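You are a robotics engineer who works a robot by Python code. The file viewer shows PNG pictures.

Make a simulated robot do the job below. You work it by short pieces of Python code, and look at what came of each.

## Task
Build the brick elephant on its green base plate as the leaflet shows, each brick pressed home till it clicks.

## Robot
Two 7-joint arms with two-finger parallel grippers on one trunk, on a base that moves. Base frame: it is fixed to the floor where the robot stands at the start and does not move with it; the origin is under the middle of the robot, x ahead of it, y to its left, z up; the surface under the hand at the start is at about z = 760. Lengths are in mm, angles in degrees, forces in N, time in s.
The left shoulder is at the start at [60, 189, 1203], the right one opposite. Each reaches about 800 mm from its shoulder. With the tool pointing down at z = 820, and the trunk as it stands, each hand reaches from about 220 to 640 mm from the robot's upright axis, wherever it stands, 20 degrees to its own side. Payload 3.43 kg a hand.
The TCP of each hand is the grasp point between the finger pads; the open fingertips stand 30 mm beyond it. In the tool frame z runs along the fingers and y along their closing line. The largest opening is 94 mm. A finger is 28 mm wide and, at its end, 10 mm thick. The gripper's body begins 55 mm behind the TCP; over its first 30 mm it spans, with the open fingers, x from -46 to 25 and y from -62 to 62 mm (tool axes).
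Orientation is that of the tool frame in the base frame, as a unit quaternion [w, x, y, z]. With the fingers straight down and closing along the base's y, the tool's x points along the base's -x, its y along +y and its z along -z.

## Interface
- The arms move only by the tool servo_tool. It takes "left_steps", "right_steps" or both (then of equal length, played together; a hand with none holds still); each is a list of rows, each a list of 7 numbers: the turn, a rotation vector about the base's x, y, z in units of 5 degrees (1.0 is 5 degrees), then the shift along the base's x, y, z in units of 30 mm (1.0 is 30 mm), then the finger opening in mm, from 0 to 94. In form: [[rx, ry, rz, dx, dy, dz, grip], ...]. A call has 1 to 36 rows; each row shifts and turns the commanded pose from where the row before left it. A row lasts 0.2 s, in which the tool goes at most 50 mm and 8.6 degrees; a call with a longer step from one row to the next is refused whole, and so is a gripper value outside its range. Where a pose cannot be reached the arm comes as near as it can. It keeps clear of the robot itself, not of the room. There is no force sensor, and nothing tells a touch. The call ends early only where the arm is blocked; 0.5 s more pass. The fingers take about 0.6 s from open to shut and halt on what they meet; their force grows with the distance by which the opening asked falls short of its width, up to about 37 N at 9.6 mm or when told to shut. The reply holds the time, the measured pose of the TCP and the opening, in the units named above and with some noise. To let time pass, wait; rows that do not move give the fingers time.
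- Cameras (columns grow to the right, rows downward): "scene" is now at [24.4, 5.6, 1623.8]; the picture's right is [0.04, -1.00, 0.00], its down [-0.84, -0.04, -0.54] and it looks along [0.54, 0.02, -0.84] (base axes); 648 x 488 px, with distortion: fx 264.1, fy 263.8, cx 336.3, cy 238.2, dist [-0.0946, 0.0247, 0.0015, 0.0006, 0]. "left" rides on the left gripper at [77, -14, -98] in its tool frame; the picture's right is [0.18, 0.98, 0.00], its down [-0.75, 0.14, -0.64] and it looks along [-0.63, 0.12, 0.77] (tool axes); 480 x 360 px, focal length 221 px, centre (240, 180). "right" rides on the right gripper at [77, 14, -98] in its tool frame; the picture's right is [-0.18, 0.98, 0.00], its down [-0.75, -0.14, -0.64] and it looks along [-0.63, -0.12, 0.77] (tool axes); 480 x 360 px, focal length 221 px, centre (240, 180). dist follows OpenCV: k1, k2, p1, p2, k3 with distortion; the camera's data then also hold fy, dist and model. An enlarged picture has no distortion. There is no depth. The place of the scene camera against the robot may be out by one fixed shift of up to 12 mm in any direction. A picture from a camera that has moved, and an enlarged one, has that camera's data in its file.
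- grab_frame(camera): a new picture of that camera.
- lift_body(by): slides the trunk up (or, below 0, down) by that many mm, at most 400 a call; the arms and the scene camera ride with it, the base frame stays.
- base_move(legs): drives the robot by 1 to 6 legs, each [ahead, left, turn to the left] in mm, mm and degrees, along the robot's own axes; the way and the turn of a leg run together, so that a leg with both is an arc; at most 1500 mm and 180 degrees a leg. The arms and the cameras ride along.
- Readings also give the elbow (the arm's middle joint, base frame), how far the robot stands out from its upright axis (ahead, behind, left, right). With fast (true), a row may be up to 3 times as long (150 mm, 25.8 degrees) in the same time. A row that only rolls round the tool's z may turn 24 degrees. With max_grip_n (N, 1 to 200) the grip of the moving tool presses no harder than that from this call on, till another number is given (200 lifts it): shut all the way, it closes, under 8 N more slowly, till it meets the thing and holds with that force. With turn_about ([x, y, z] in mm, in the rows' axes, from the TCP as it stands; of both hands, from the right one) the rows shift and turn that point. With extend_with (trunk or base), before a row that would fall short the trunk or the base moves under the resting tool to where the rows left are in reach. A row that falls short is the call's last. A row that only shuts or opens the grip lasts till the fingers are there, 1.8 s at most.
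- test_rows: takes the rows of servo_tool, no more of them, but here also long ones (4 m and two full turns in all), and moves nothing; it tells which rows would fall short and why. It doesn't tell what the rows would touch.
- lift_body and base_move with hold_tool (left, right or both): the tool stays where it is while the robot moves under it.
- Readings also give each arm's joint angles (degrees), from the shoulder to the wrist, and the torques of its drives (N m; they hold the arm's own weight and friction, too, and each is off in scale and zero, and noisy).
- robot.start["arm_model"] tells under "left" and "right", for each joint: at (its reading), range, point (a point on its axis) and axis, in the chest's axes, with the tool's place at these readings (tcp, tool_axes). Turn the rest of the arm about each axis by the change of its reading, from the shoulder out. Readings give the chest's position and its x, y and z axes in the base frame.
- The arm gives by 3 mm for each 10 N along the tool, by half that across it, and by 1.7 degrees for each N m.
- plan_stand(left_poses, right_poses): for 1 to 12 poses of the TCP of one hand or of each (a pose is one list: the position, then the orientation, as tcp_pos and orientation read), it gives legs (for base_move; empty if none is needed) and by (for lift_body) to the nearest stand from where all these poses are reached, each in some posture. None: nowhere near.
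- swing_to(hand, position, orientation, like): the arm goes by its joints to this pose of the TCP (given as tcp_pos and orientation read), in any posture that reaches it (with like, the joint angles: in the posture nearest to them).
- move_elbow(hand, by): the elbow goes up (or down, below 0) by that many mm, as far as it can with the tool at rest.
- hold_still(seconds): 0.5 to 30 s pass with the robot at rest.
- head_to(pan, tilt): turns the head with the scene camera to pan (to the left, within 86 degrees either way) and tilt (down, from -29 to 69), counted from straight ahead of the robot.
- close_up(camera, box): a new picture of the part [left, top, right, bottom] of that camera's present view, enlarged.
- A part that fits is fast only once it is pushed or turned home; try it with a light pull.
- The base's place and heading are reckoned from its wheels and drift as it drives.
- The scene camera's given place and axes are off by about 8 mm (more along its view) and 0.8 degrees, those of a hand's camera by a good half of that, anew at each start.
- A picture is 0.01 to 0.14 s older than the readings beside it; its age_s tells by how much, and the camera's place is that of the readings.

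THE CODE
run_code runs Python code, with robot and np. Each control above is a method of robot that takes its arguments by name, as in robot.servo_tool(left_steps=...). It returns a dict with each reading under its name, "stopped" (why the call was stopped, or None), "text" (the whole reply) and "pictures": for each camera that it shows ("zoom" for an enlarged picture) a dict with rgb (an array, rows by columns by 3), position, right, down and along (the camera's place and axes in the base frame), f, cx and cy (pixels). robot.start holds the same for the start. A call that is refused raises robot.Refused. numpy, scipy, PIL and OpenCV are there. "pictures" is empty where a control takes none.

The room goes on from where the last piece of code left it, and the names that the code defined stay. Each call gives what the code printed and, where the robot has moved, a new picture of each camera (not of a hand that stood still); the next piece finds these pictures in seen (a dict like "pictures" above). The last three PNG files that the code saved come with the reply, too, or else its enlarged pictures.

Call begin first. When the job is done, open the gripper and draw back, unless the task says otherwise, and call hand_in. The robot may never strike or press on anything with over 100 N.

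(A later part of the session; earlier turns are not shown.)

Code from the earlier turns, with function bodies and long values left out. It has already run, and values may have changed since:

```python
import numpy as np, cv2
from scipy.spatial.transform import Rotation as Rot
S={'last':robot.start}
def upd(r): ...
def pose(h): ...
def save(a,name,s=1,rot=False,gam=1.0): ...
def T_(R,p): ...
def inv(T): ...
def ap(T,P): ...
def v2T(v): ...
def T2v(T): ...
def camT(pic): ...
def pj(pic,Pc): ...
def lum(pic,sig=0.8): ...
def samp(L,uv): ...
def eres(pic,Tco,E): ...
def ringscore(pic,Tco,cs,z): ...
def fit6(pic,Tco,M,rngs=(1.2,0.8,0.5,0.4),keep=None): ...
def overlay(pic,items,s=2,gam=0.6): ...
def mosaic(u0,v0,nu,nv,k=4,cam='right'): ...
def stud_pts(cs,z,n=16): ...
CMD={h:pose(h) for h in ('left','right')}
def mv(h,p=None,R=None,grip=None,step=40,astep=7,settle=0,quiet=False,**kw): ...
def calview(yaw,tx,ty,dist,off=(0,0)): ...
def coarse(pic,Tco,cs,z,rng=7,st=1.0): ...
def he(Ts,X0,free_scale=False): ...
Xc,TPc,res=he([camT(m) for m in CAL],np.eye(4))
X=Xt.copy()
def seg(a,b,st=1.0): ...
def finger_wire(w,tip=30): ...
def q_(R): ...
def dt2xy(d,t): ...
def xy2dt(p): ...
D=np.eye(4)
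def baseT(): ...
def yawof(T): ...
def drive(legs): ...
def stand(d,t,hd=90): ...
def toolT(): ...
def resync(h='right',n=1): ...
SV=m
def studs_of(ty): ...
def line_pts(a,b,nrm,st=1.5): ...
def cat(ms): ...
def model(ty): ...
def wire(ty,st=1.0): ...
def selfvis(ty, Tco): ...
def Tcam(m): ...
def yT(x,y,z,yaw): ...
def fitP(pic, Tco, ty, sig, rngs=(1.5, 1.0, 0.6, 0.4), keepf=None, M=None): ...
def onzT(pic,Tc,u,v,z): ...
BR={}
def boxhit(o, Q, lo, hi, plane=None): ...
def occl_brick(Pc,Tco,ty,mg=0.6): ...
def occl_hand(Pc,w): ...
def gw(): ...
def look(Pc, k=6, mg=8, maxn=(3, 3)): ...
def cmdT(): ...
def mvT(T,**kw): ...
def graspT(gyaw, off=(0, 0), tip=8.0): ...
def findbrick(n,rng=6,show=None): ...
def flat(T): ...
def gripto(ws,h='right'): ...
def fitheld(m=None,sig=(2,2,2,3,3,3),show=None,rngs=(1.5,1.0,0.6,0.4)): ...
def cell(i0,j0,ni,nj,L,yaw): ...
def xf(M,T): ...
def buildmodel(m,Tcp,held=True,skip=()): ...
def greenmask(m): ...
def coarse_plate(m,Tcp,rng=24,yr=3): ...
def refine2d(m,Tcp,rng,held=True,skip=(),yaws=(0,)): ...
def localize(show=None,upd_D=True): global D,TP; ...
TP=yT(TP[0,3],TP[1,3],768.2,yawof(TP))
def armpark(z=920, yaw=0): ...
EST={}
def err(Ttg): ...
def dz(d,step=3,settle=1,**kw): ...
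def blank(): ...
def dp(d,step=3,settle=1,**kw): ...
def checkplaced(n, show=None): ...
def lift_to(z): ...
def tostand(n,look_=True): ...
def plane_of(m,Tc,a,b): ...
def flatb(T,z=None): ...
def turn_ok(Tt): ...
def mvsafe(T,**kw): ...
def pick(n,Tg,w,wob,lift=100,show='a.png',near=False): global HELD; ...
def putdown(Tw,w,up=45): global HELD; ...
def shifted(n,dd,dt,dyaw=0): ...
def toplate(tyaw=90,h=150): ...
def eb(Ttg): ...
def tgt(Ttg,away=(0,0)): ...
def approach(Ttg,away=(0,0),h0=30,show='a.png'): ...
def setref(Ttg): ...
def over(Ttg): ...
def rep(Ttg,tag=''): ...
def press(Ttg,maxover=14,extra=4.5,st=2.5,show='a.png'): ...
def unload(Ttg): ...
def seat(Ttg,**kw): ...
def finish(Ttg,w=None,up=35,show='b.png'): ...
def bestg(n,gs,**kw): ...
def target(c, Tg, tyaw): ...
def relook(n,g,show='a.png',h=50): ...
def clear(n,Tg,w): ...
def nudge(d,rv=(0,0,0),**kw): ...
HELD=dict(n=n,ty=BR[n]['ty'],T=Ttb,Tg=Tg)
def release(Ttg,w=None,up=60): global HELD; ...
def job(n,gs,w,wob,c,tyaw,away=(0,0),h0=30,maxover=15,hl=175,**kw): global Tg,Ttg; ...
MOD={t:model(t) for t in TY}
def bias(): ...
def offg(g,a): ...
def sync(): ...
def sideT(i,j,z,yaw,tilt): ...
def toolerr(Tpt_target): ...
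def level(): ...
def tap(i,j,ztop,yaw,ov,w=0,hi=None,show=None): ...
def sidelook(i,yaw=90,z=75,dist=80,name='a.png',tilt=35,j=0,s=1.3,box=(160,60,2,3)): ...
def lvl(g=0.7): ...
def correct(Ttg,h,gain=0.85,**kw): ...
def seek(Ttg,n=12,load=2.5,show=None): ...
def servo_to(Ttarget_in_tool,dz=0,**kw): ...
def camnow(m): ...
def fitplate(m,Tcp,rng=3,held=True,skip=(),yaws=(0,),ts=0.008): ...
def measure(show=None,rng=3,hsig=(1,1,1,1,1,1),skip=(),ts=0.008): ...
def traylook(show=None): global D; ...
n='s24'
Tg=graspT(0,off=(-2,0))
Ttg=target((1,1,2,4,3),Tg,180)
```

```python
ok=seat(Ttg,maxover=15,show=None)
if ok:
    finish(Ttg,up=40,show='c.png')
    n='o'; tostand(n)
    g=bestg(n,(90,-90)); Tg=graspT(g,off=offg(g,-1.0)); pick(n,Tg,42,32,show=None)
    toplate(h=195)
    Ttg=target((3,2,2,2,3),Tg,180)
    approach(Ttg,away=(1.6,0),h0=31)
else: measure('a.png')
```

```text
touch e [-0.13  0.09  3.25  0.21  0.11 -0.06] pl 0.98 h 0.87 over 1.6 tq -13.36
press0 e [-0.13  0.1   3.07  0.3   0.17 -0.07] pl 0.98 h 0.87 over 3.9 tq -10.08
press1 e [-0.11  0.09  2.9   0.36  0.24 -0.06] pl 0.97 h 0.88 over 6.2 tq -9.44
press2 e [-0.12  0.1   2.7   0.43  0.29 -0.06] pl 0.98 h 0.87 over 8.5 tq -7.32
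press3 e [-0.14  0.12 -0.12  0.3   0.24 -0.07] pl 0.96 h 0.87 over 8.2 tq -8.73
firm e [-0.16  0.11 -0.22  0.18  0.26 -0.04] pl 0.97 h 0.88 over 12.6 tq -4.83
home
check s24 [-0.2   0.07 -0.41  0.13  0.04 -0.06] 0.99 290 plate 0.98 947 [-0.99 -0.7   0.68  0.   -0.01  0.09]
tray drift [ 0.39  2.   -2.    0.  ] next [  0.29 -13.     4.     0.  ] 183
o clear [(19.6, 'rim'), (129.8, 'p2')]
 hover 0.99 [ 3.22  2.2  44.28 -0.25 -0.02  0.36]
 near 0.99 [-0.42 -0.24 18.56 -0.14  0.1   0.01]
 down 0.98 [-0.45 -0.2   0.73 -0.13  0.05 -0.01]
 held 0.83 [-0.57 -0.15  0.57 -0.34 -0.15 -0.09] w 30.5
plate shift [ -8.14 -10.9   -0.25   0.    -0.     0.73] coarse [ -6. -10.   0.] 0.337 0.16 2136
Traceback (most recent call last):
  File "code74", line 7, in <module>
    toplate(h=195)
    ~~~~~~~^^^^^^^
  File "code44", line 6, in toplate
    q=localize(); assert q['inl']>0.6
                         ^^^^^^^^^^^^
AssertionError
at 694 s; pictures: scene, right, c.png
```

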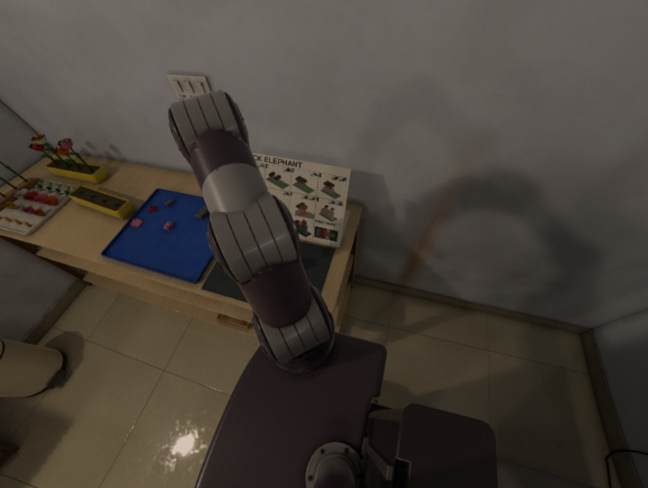

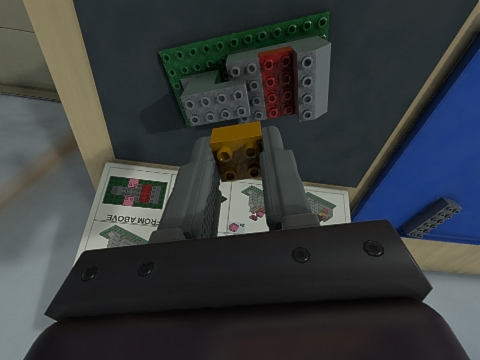

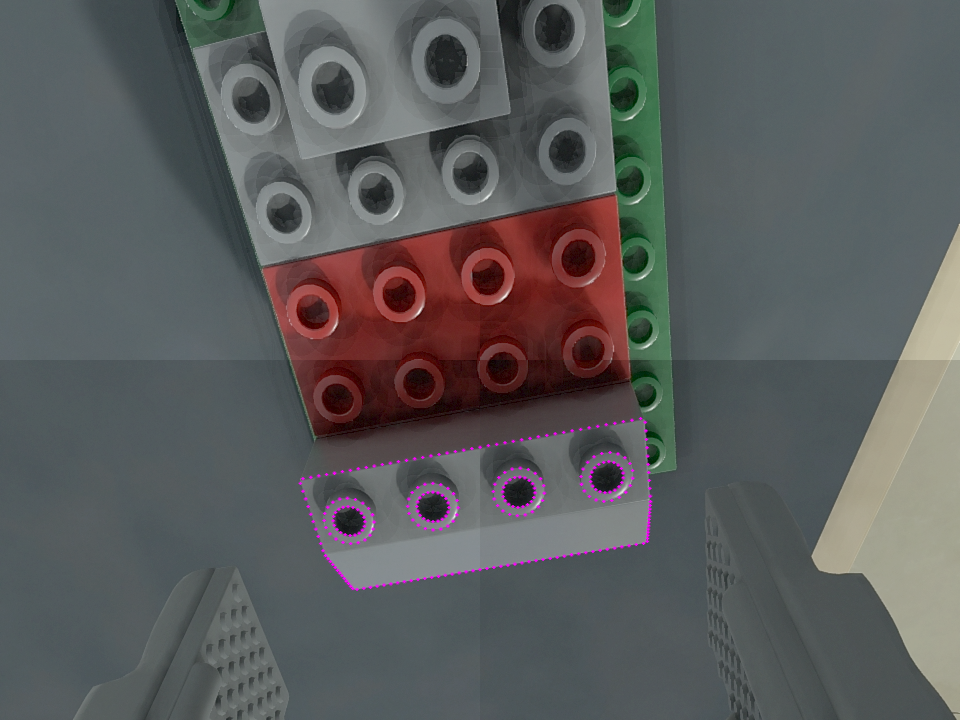

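```python
def localize(show=None):
    global D
    m=mosaic(80,0,2,2,3); m['w']=gw()
    Tc=camnow(m); Tcp=inv(Tc)@D@TP
    M=buildmodel(m,Tcp); sel=M[3]==1; Pp=M[0][sel][::2]; Nn=M[2][sel][::2]; L=lum(m); res=[]
    for yw in (-1,0,1,2):
      for dx in np.arange(-20,20.1,1.):
        for dy in np.arange(-20,20.1,1.):
            T=Tcp@yT(dx,dy,0,yw)
            res.append((np.clip(samp(L,pj(m,ap(T,Pp+.9*Nn)))-samp(L,pj(m,ap(T,Pp-.8*Nn))),-.5,.5).mean(),dx,dy,yw))
    res.sort(reverse=True); c=[]
    for a in res:
        if all(np.hypot(a[1]-b[1],a[2]-b[2])>8 for b in c): c.append(a)
        if len(c)==3: break
    fits=[fitplate(m,Tcp@yT(a[1],a[2],0,a[3]),0) for a in c]
    k=int(np.argmax([f[1]['inl'] for f in fits])); Tcp,q=fits[k]
    Tw=Tc@Tcp; print('plate shift',T2v(inv(D@TP)@Tw),[f[1]['inl'] for f in fits],q['n'])
    if show: save(overlay(m,[(Tcp,q['M'][0],(255,255,0))],1),show)
    if q['inl']>0.75: D=yT(Tw[0,3],Tw[1,3],0,yawof(Tw))@inv(yT(TP[0,3],TP[1,3],0,yawof(TP)))
    return q
q=localize('b.png'); assert q['inl']>0.75
Ttg=target((3,2,2,2,3),Tg,180)
approach(Ttg,away=(1.6,0),h0=31)
```

```text
plate shift [-6.67 -3.76  0.26  0.01 -0.01  0.73] [0.94, 0.64, 0.49] 2120
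hover e [ 1.98 -0.56 32.   -0.56 -0.21 -0.14] pl 0.92 h 0.85 over  tq -12.4
hover2 e [ 0.4  -0.42 26.36 -0.73  0.87  0.48] pl 0.93 h 0.77 over  tq -13.12
low e [ 2.1   0.46  7.39 -0.21  0.37 -0.09] pl 0.94 h 0.85 over  tq -13.58
above e [ 0.4   0.37  6.42 -0.17  0.27 -0.09] pl 0.93 h 0.85 over  tq -13.66
  in hand [-0.76 -0.13  0.82 -0.28 -0.35 -0.07]
at 700 s; pictures: scene, right, b.png, a.png
```

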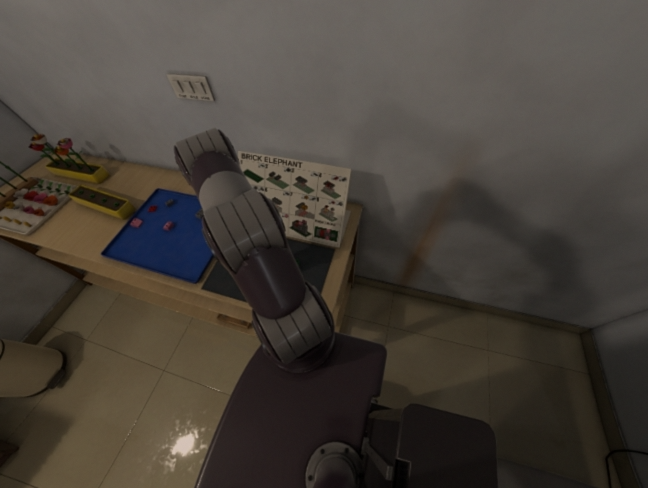

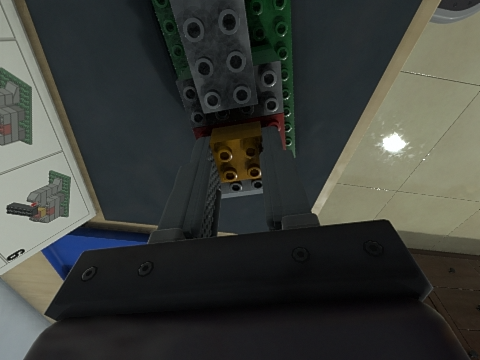

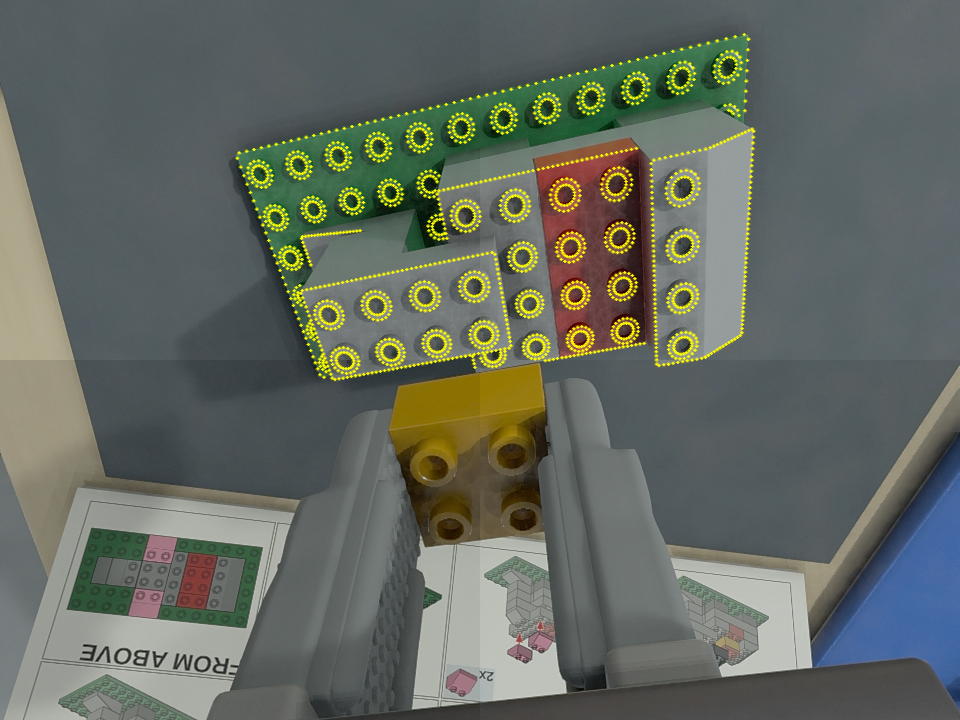

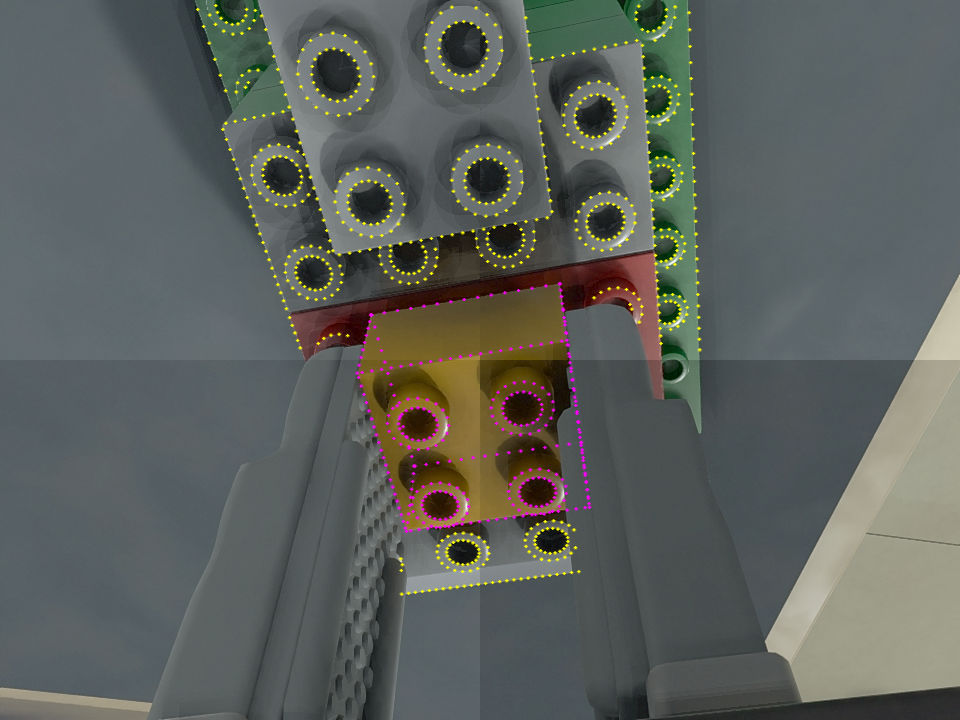

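```python
ok=seat(Ttg,maxover=10,show=None)
if ok:
    finish(Ttg,up=40,show='c.png')
    n='rp'; tostand(n)
    g=bestg(n,(0,90,180,-90)); print(g)
    Tg=graspT(g,tip=1.5); print(clear(n,Tg,42))
    T=D@BR[n]['T']@Tg; T[2,3]+=22
    Th=T.copy(); Th[2,3]+=60; mvsafe(flat(Th),grip=42,quiet=True); mvT(flat(T),settle=2,quiet=True)
    Ttb,q,m=findbrick(n,6); print(q['inl'],T2v(inv(D)@toolT()@Ttb)); BR[n]['T']=flatb(inv(D)@toolT()@Ttb)
    Ttb,q,m=findbrick(n,2,'a.png'); print(q,T2v(Ttb@Tg),T2v(inv(D)@toolT()@Ttb))
else: measure('a.png')
```

```text
touch e [ 0.7   0.25  3.9  -0.06  0.39 -0.06] pl 0.93 h 0.86 over 2.2 tq -11.09
seek0 e [ 0.49  0.26  3.91 -0.07  0.34 -0.1 ] pl 0.93 h 0.85 over 2.5 tq -11.64
seek1 e [-0.21  0.05  2.88 -0.15  0.22 -0.01] pl 0.93 h 0.85 over 1.8 tq -11.74
press0 e [-0.24  0.05  2.56 -0.07  0.25  0.02] pl 0.93 h 0.86 over 4.0 tq -10.53
press1 e [-0.15  0.08 -0.04  0.01  0.1  -0.01] pl 0.94 h 0.88 over 3.9 tq -11.73
firm e [-0.15  0.09 -0.23  0.14  0.2  -0.01] pl 0.93 h 0.9 over 8.2 tq -7.54
home
check o [-0.23  0.05 -0.39  0.03 -0.17 -0.08] 0.98 223 plate 0.96 1325 [-2.04 -1.24 -0.23 -0.01 -0.01 -0.03]
tray drift [0.35 8.   7.   0.  ] next [ 0.26 -7.   13.    0.  ] 196
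-90
[(12.7, 'rim'), (15.7, 's22')]
0.98 [737.76 473.25 763.77   0.06  -0.08  96.08]
{'med': 0.035, 'inl': 0.98, 'n': 238, 'v': array([-0.04, -0.12, -0.44,  0.04, -0.03, -0.05])} [ 0.55 -2.93 22.85 -0.16  0.13  0.01] [737.87 473.22 763.56   0.05   0.01  96.02]
at 723 s; pictures: scene, right, left, c.png, a.png
```

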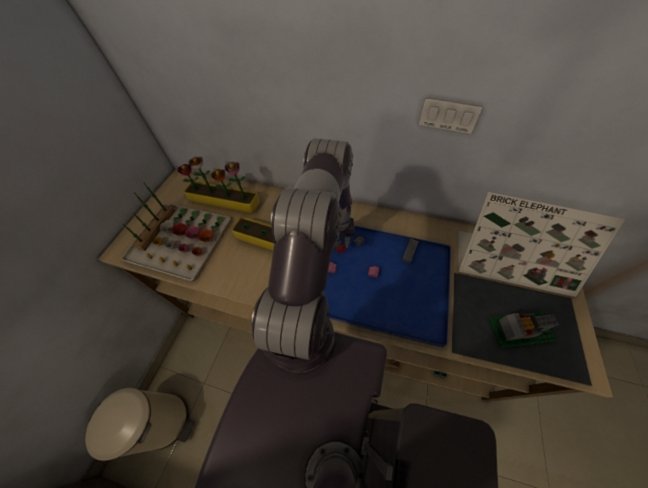

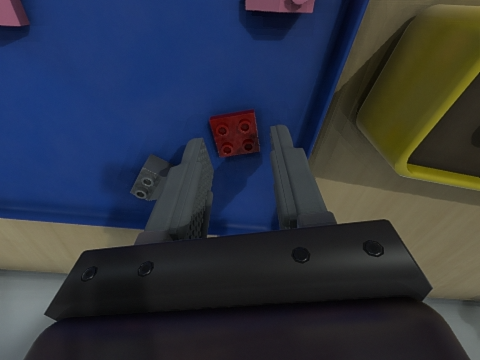

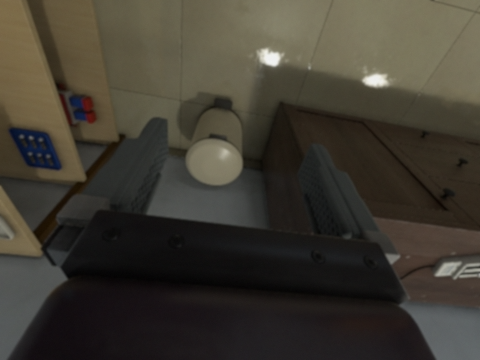

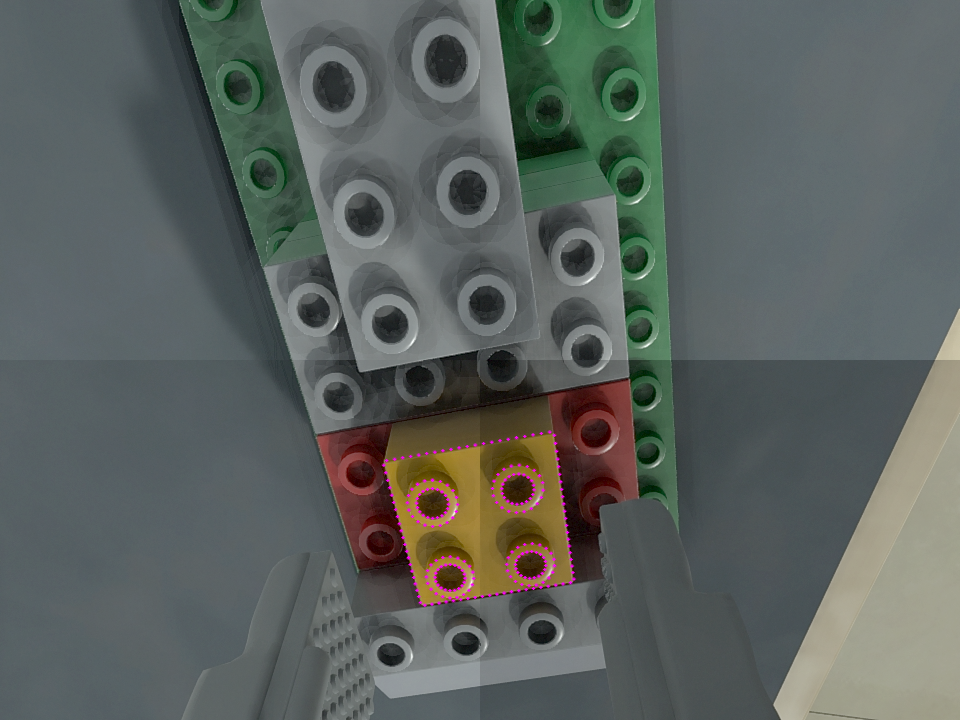

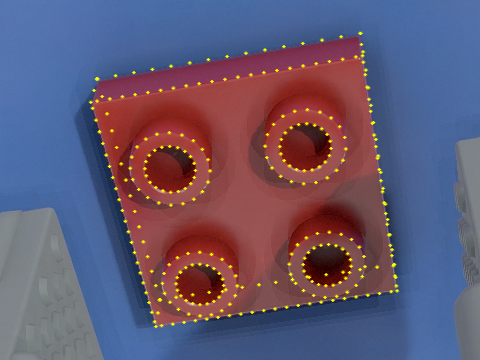

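```python
Tg=graspT(g,off=offg(g,-0.5),tip=1.7)
pick(n,Tg,42,32,show='b.png',near=True)
toplate(h=200)
Ttg=target((3,2,2,2,4),Tg,180)
approach(Ttg,h0=20)
```

```text
rp clear [(14.3, 'rim'), (15.5, 's22')]
 hover 1.0 [ 1.29 -1.11 45.02 -0.14  0.2  -0.03]
 near 0.97 [ 0.05  0.79 19.69 -0.12  0.05 -0.01]
 down 0.99 [-0.98 -0.59  1.05 -0.15  0.05 -0.04]
 down2 0.98 [ 0.68 -0.09 -0.54  0.36 -0.07 -0.04]
 held 0.88 [ 0.3   0.18 -0.72  0.37  0.08  0.03] w 30.6
plate shift [-7.71  2.83 -0.68  0.01  0.    1.24] [0.94, 0.62, 0.42] 2134
hover e [ 0.78 -0.88 20.78 -0.14  0.22  0.09] pl 0.94 h 0.82 over  tq -12.57
low e [-0.81  0.16  7.51  0.17  0.43  0.23] pl 0.93 h 0.85 over  tq -13.71
above e [-0.46 -0.09  6.22  0.1   0.57  0.25] pl 0.92 h 0.82 over  tq -13.34
  in hand [ 0.07  0.02 -0.2   0.09 -0.55 -0.21]
at 745 s; pictures: scene, right, left, b.png, a.png
```

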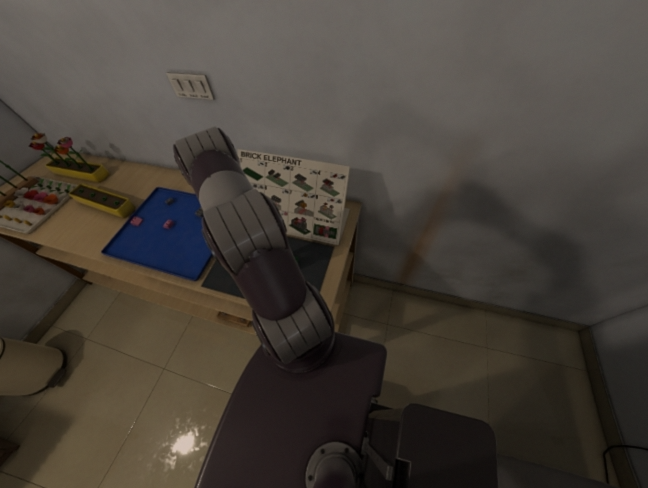

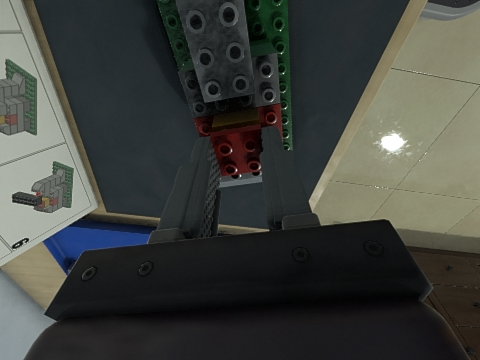

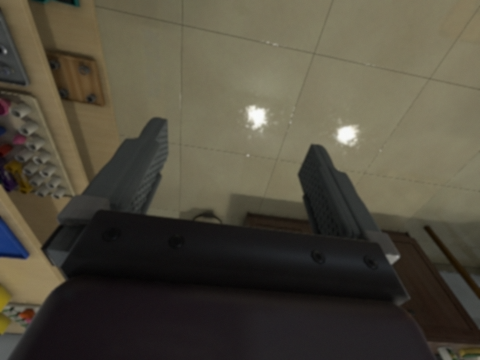

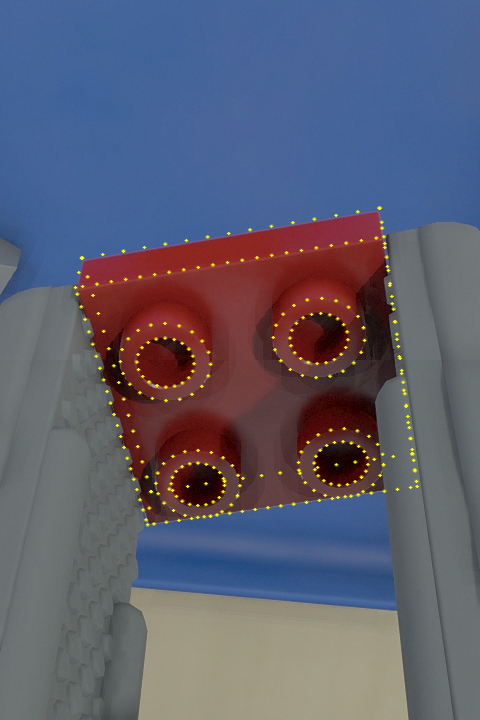

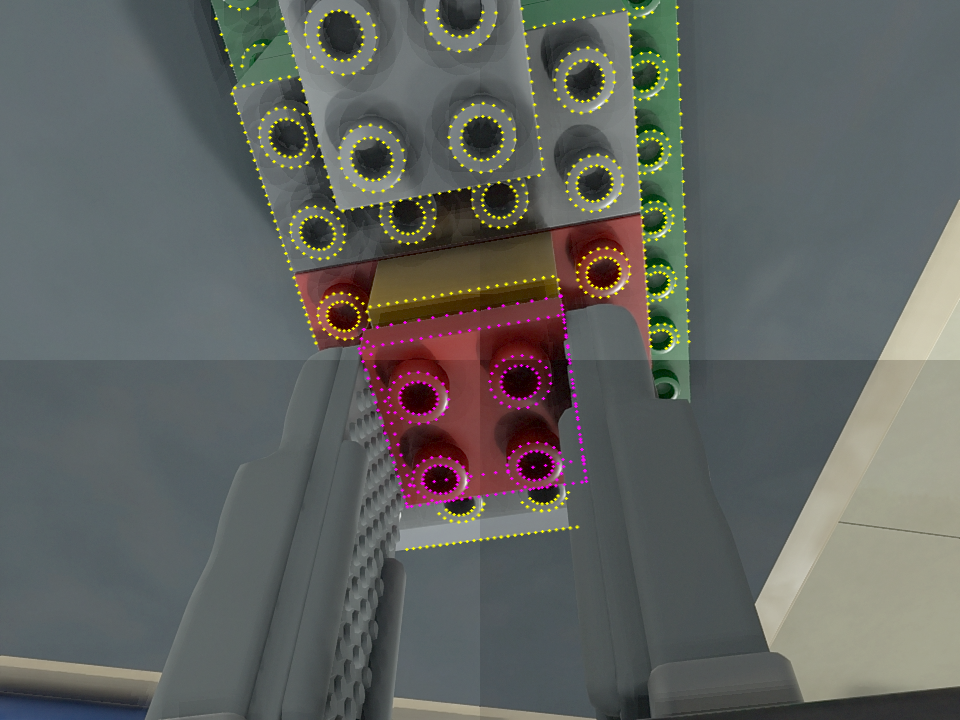

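```python
ok=seat(Ttg,maxover=10,show=None)
if ok:
    finish(Ttg,up=40,show='c.png')
    n='s22'; tostand(n)
    Tg=graspT(0,off=(-2,0)); pick(n,Tg,42,32,show=None)
    ZSAFE=975
    toplate(h=210)
    Ttg=target((8,2,2,2,4),Tg,0); print(yawof(Ttg),turn_ok(D@TP@Ttg@Tg))
    approach(Ttg,h0=22)
else: measure('a.png')
```

```text
touch e [-0.48  0.1   2.56  0.22  0.74 -0.15] pl 0.91 h 0.82 over 0.9 tq -12.62
press0 e [-0.55  0.13  2.09  0.28  0.81 -0.13] pl 0.92 h 0.84 over 2.9 tq -10.51
press1 e [-0.53  0.14  0.14  0.28  0.87 -0.13] pl 0.92 h 0.83 over 3.4 tq -10.79
firm e [-0.47  0.11 -0.67  0.18  0.69 -0.13] pl 0.95 h 0.84 over 7.1 tq -8.13
home
check rp [ 0.05 -0.07  0.25  0.14 -0.4  -0.27] 0.89 241 plate 0.94 1414 [-0.93  1.67  0.82  0.   -0.01 -0.22]
tray drift [ 0.42 10.    0.    0.  ] next [ 0.32 -5.    6.    0.  ] 156
s22 clear [(29.4, 'rim'), (92.6, 'p2')]
 hover 0.98 [ 5.46 -6.12 43.67  0.06  0.14  1.42]
 near 0.84 [-1.38  1.15 19.33 -0.31 -0.46  0.32]
 down 0.88 [ 1.19  0.07 -0.36  0.21 -0.13 -0.07]
 down2 0.5 [-1.    3.21 -0.61 -0.12  0.66 -0.5 ]
 held 0.86 [-1.49 -0.2   0.61 -0.11  0.09 -0.14] w 30.7
plate shift [-11.77  -5.74   1.23   0.01  -0.01   1.14] [0.91, 0.58, 0.43] 2213
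0.0 107.89264249841773
hover e [ 0.2  -0.25 22.32 -0.06 -0.02  0.38] pl 0.97 h 0.73 over  tq -12.65
low e [ 0.23  0.42  7.11 -0.26 -0.11 -0.1 ] pl 0.96 h 0.73 over  tq -12.75
above e [-0.44  0.37  6.26 -0.23 -0.08 -0.04] pl 0.96 h 0.73 over  tq -12.72
  in hand [-0.85 -0.11 -0.28 -0.05  0.05 -0.09]
at 790 s; pictures: scene, right, left, c.png, a.png
```

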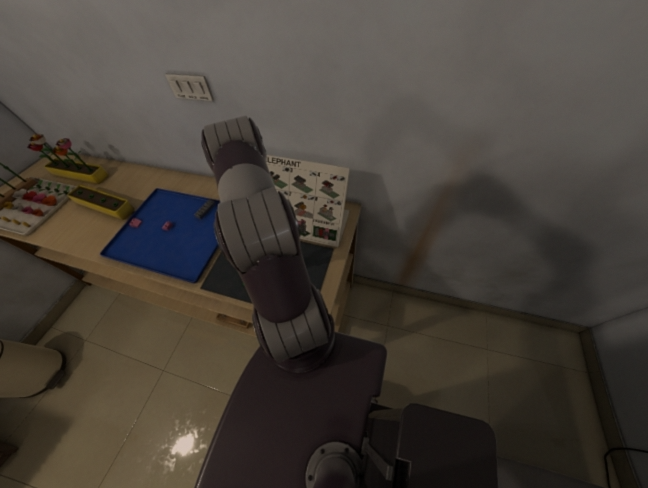

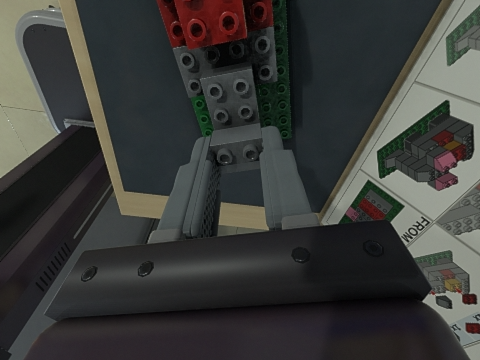

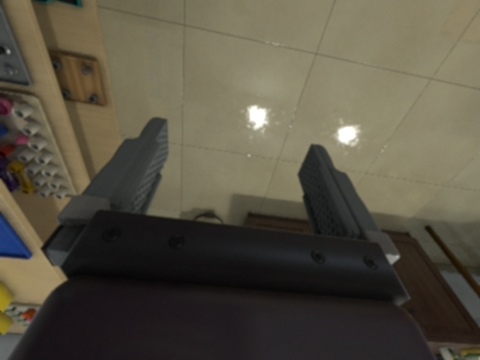

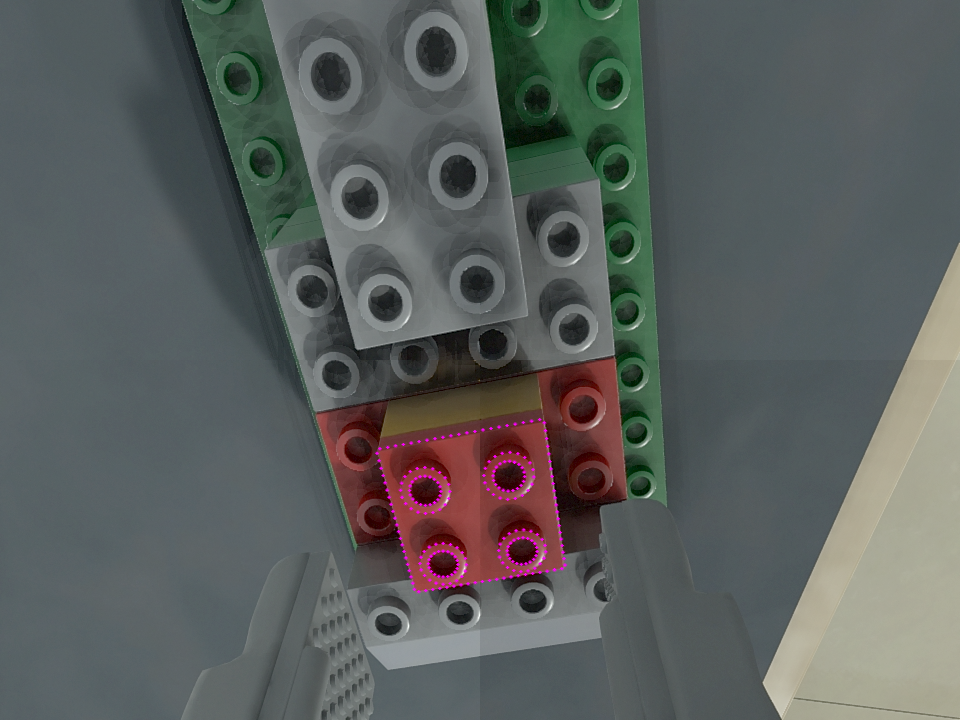

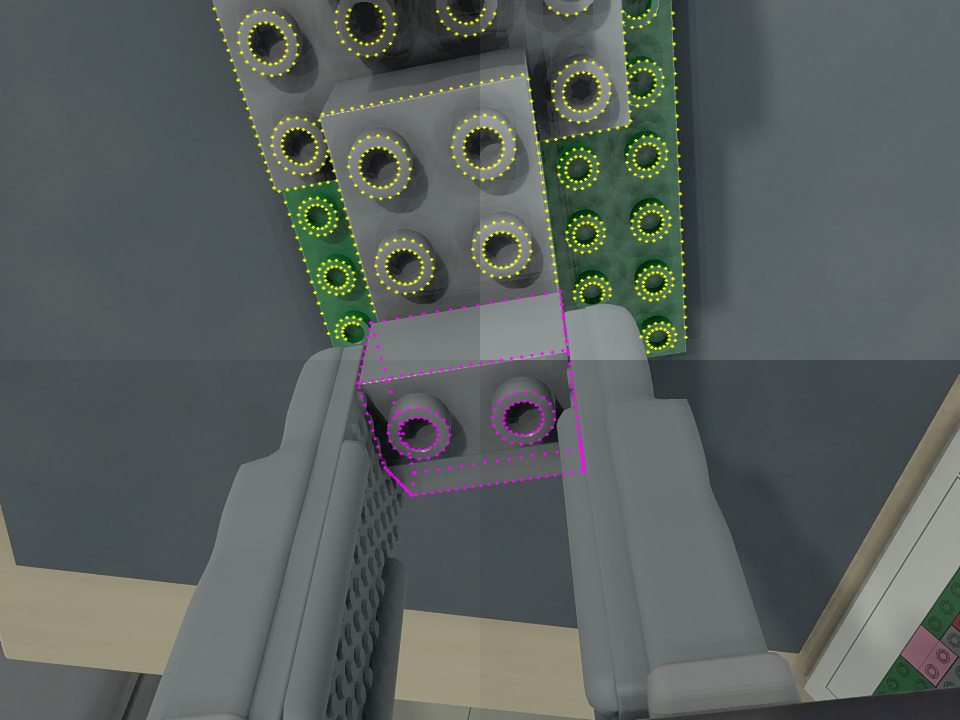

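```python
ok=seat(Ttg,maxover=10,show=None)
if ok:
    finish(Ttg,up=40,show='c.png')
    m=sidelook(5,z=100,dist=100,s=1.2,box=(160,40,2,3))
else: measure('a.png')
```

```text
touch e [ 0.53 -0.22  2.37 -0.12 -0.17 -0.12] pl 0.98 h 0.73 over 0.7 tq -11.32
press0 e [ 0.53 -0.2   2.1  -0.09 -0.17 -0.11] pl 0.98 h 0.73 over 2.9 tq -10.16
press1 e [ 0.53 -0.2  -0.32 -0.16 -0.14 -0.15] pl 0.98 h 0.74 over 3.0 tq -10.06
firm e [ 0.55 -0.28 -0.89 -0.08 -0.06 -0.2 ] pl 0.96 h 0.74 over 6.9 tq -7.18
home
check s22 [ 0.18  0.04 -0.24  0.17  0.26 -0.12] 0.9 168 plate 0.95 1306 [-0.22  0.76  0.12  0.    0.01 -0.05]
STOP None ['right hand out of reach, approached as far as the arm can: row 5 (row 5: joint 3, 7 at its end (1 is at the shoulder); short by 18.0 mm and 6.0 degrees)']
resync [376.5 -59.6 887. ]
STOP None ["right hand out of reach, approached as far as the arm can: row 5 (row 5: the arm can't take that pose from this posture; short by 13.0 mm and 4.0 degrees)"]
resync [377.3 -64.2 961. ]
at 804 s; pictures: scene, right, c.png, a.png
```

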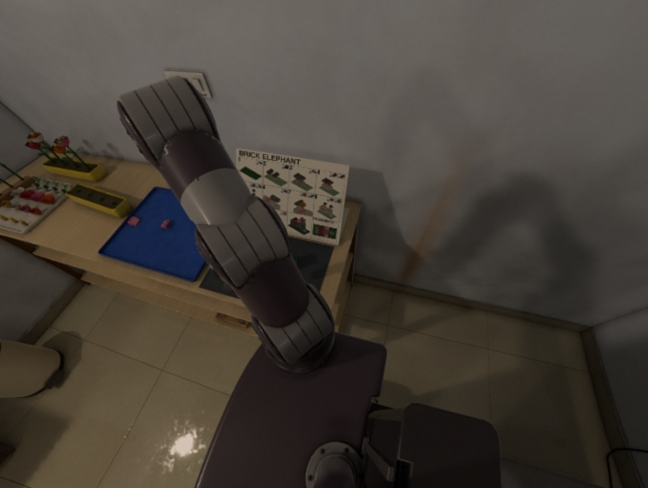

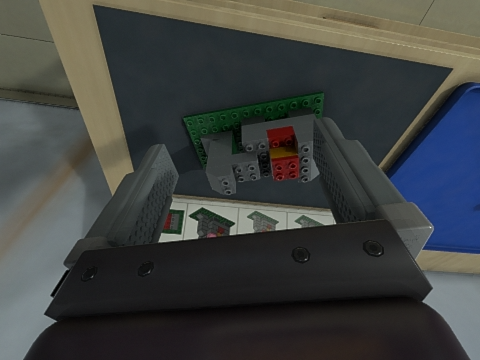

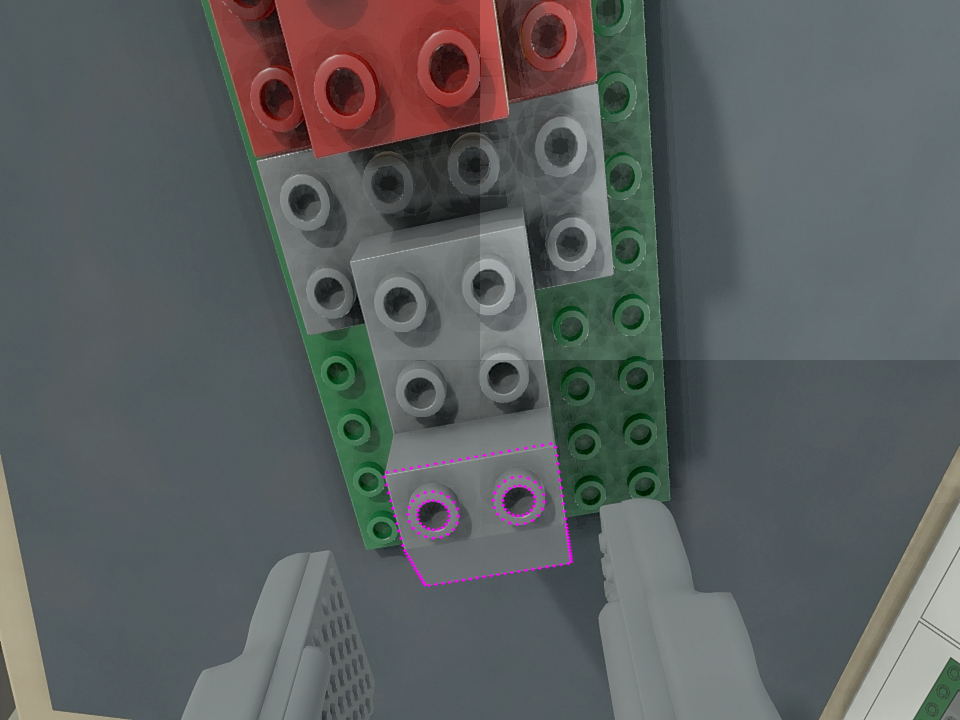

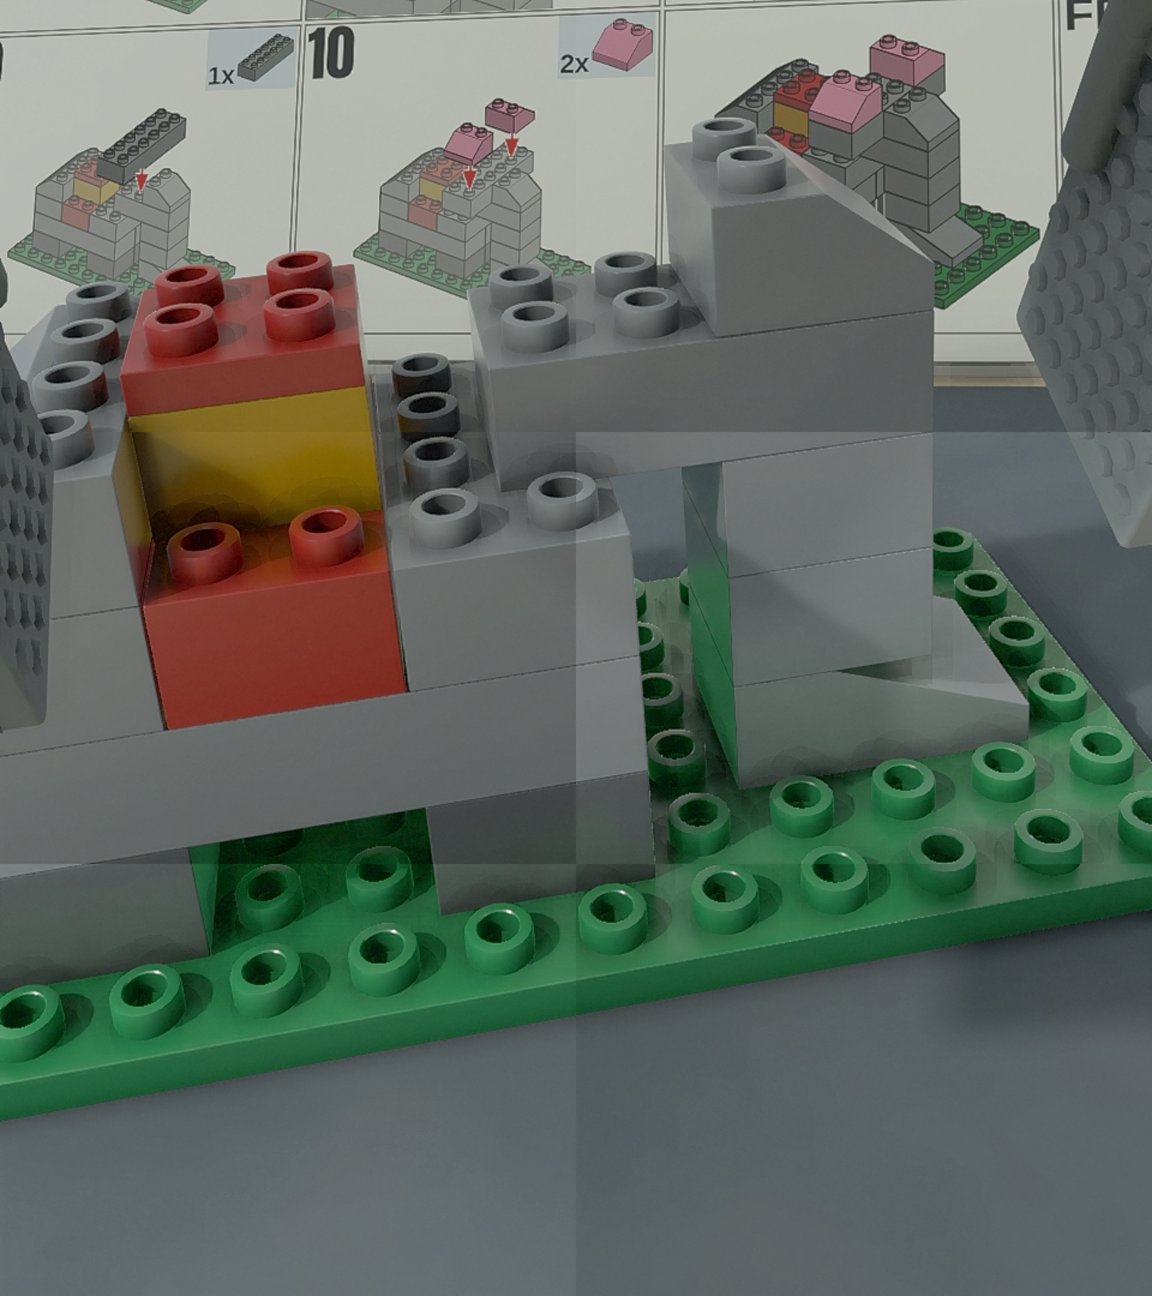

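```python
print(S['last']['text'])
```

```text
time: 803.7
left_tcp_pos: [-205.4, -26.2, 1053.1]
left_orientation: [0.0, 0.721, -0.693, 0.0]
left_gripper_width: 94.2
left_joint angles: [8.8, 1.0, 25.1, 123.3, 0.1, 30.6, -8.9]
left_joint torques: [-0.56, -5.98, -7.03, -3.61, -0.07, 0.17, 0.05]
left_elbow: [-172.5, -190.8, 1476.4]
right_tcp_pos: [377.3, -64.2, 961.0]
right_orientation: [0.04, -0.185, 0.982, 0.007]
right_gripper_width: 94.0
right_joint angles: [35.8, 27.7, 9.4, 139.5, -97.7, 2.6, 132.8]
right_joint torques: [-0.36, -9.48, -6.45, -1.01, 0.19, 0.08, 0.1]
right_elbow: [335.0, -114.3, 1432.5]
right hand out of reach, approached as far as the arm can: row 5 (row 5: the arm can't take that pose from this posture; short by 13.0 mm and 4.0 degrees)
right joints allow a turn about the tool's z of: [120.0, -330.0]
trunk travel left (down, up): [-760.0, 230.0]
robot x, y, heading: [36.7, -343.7, 92.3]
stands out: [376.0, 257.0, 292.0, 394.0]
chest position: [38.9, -343.9, 1187.6]
chest axes: [[-0.0382, 0.9993, -0.0008], [-0.9993, -0.0382, 0.0004], [0.0003, 0.0008, 1.0]]
head pan, tilt: [-75.0, 55.1]
at 804 s; pictures: none, as the robot has not moved
```

```python
sync()
p=CMD['right'][0]+(D@TP)[:3,:3]@np.array([0,50,70]); r=mv('right',p,step=20); print(r['right_joint angles'],pose('right')[0])
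T=sideT(0,0,270,90,0)
r=upd(robot.swing_to(hand='right',position=[float(a) for a in T[:3,3]],orientation=[float(a) for a in q_(Rot.from_matrix(T[:3,:3]))],like=[50,10,40,100,0,30,20])); print(r['stopped'],r['right_joint angles'],pose('right')[0]); sync()
```

```text
[41.5, 27.6, -14.3, 141.6, -6.0, 21.2, 35.0] [ 423.2  -46.9 1032.4]
None [45.7, 34.8, -16.2, 127.7, -0.4, 33.8, 25.5] [ 467.8  -21.4 1038.8]
at 808 s; pictures: scene, right
```

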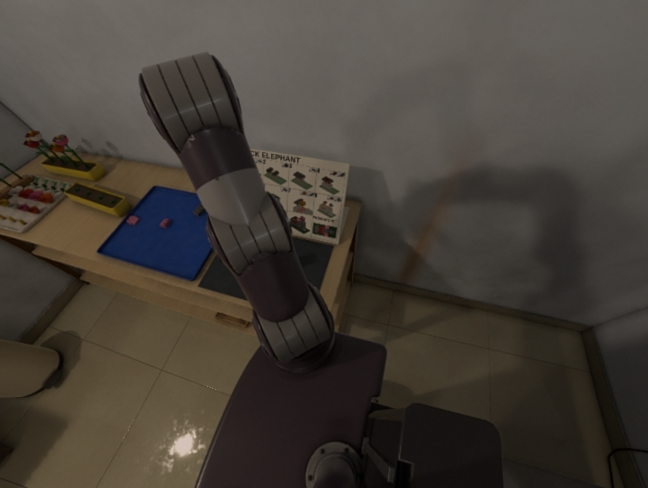

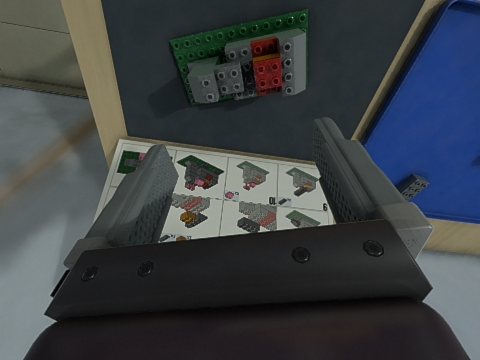

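```python
n='g26a'; tostand(n)
Tg=graspT(bestg(n,(90,-90)),tip=19.2+0.8); print(turn_ok(D@BR[n]['T']@Tg))
T=D@BR[n]['T']@Tg; T[2,3]+=35
Th=T.copy(); Th[2,3]+=50; mvsafe(flat(Th),grip=94,quiet=True); mvT(flat(T),settle=2,quiet=True)
Ttb,q,m=findbrick(n,7); print(' hover',q['inl'],T2v(Ttb@Tg)); assert q['inl']>0.85
servo_to(Ttb@Tg,dz=8,settle=2,quiet=True)
BR[n]['T']=flatb(inv(D)@toolT()@inv(Tg))
Ttb,q,m=findbrick(n,3,'a.png'); print(' near',q['inl'],T2v(Ttb@Tg),gw(),S['last']['right_joint angles'])
```

```text
tray drift [0.5 8.  0.  0. ] next [ 0.42 -6.    6.    0.  ] 120
-76.23033300800074
 hover 0.98 [ 1.06 -1.96 34.3   0.27  0.31 -0.06]
 near 0.95 [-0.09 -0.14  8.09  0.23  0.24 -0.08] 94.0 [87.4, 76.5, -6.2, 85.3, 0.4, 24.4, -76.6]
at 820 s; pictures: scene, right, left, a.png
```

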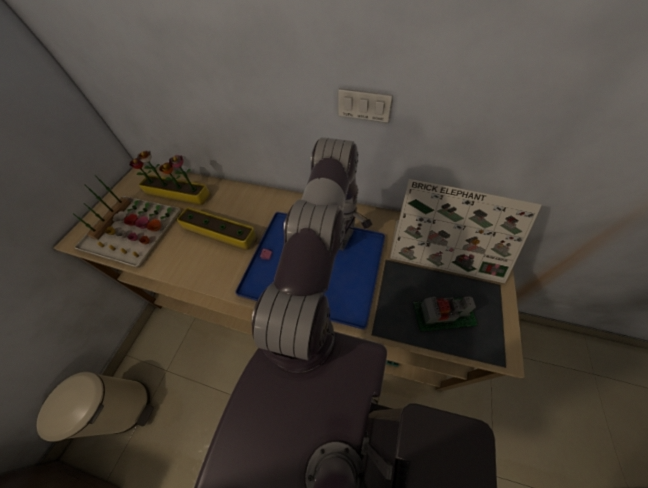

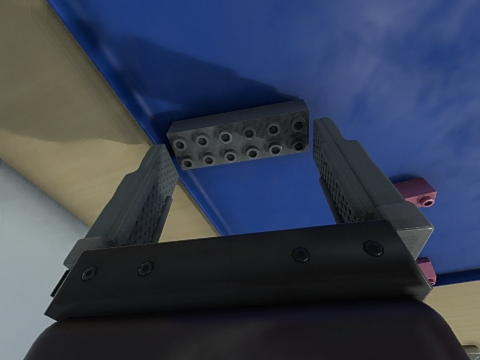

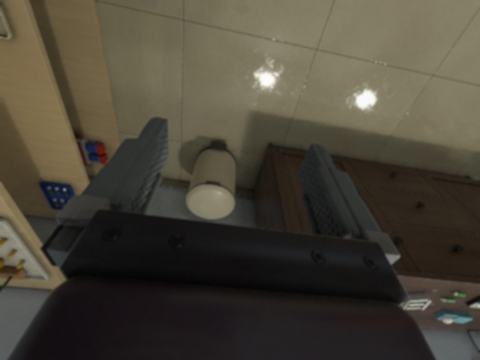

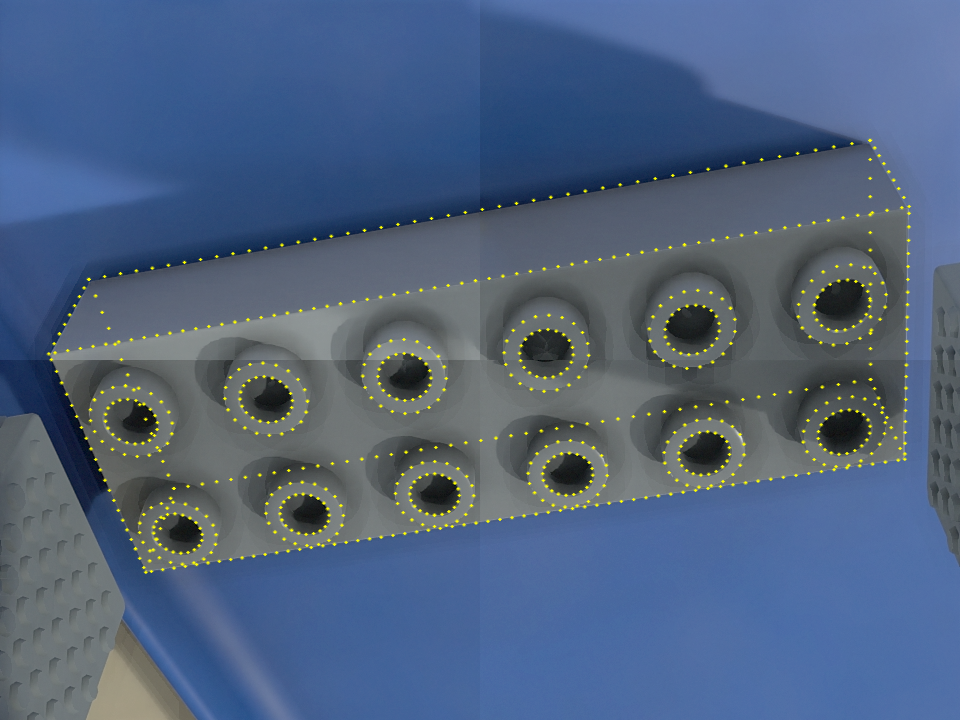

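```python
gripto([88,92,92]); print(gw())
servo_to(Ttb@Tg,dz=5,step=5,settle=2,quiet=True)
for k in range(8):
    BR[n]['T']=flatb(inv(D)@toolT()@inv(Tg))
    Ttb,q,m=findbrick(n,2); v=T2v(Ttb@Tg); print(k,q['inl'],v,round(CMD['right'][0][2],1),S['last']['right_joint torques'][1])
    assert q['inl']>0.8
    if v[2]<-0.7: break
    lat=toolT()[:3,:3]@np.array([v[0],v[1],0])*(0.6 if v[2]>0.5 else 0)
    mv('right',CMD['right'][0]+lat+[0,0,-2 if v[2]>1.5 else -0.9],step=3,settle=2,quiet=True)
gripto([88,85,80,70,60,60]); print(gw())
Ttb,q,m=findbrick(n,2); print(T2v(Ttb@Tg))
HELD=dict(n=n,ty=BR[n]['ty'],T=Ttb,Tg=Tg); BR[n]['where']='hand'
dz(6,step=3); q=fitheld(show='a.png',sig=(2,2,2,1.5,1.5,1.5)); print(' held',q['inl'],T2v(HELD['T']@Tg),'w',gw())
```

```text
91.8
0 0.94 [ 0.48  0.26  4.93 -0.35 -0.07 -0.14] 819.6 -17.11
1 0.96 [-0.1   0.34  3.12 -0.36 -0.09 -0.1 ] 817.6 -16.78
2 0.96 [-0.14  0.16  0.99 -0.34 -0.08 -0.1 ] 815.6 -16.58
3 0.96 [-0.17  0.   -0.09 -0.37 -0.08 -0.11] 814.7 -17.03
4 0.95 [-0.2  -0.07 -0.74 -0.33 -0.07 -0.13] 813.8 -16.0
88.5
[-0.26 -0.07 -0.67 -0.21 -0.07 -0.07]
 held 0.93 [-0.25 -0.11 -0.7  -0.28 -0.05 -0.11] w 88.5
at 827 s; pictures: scene, right, a.png
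```

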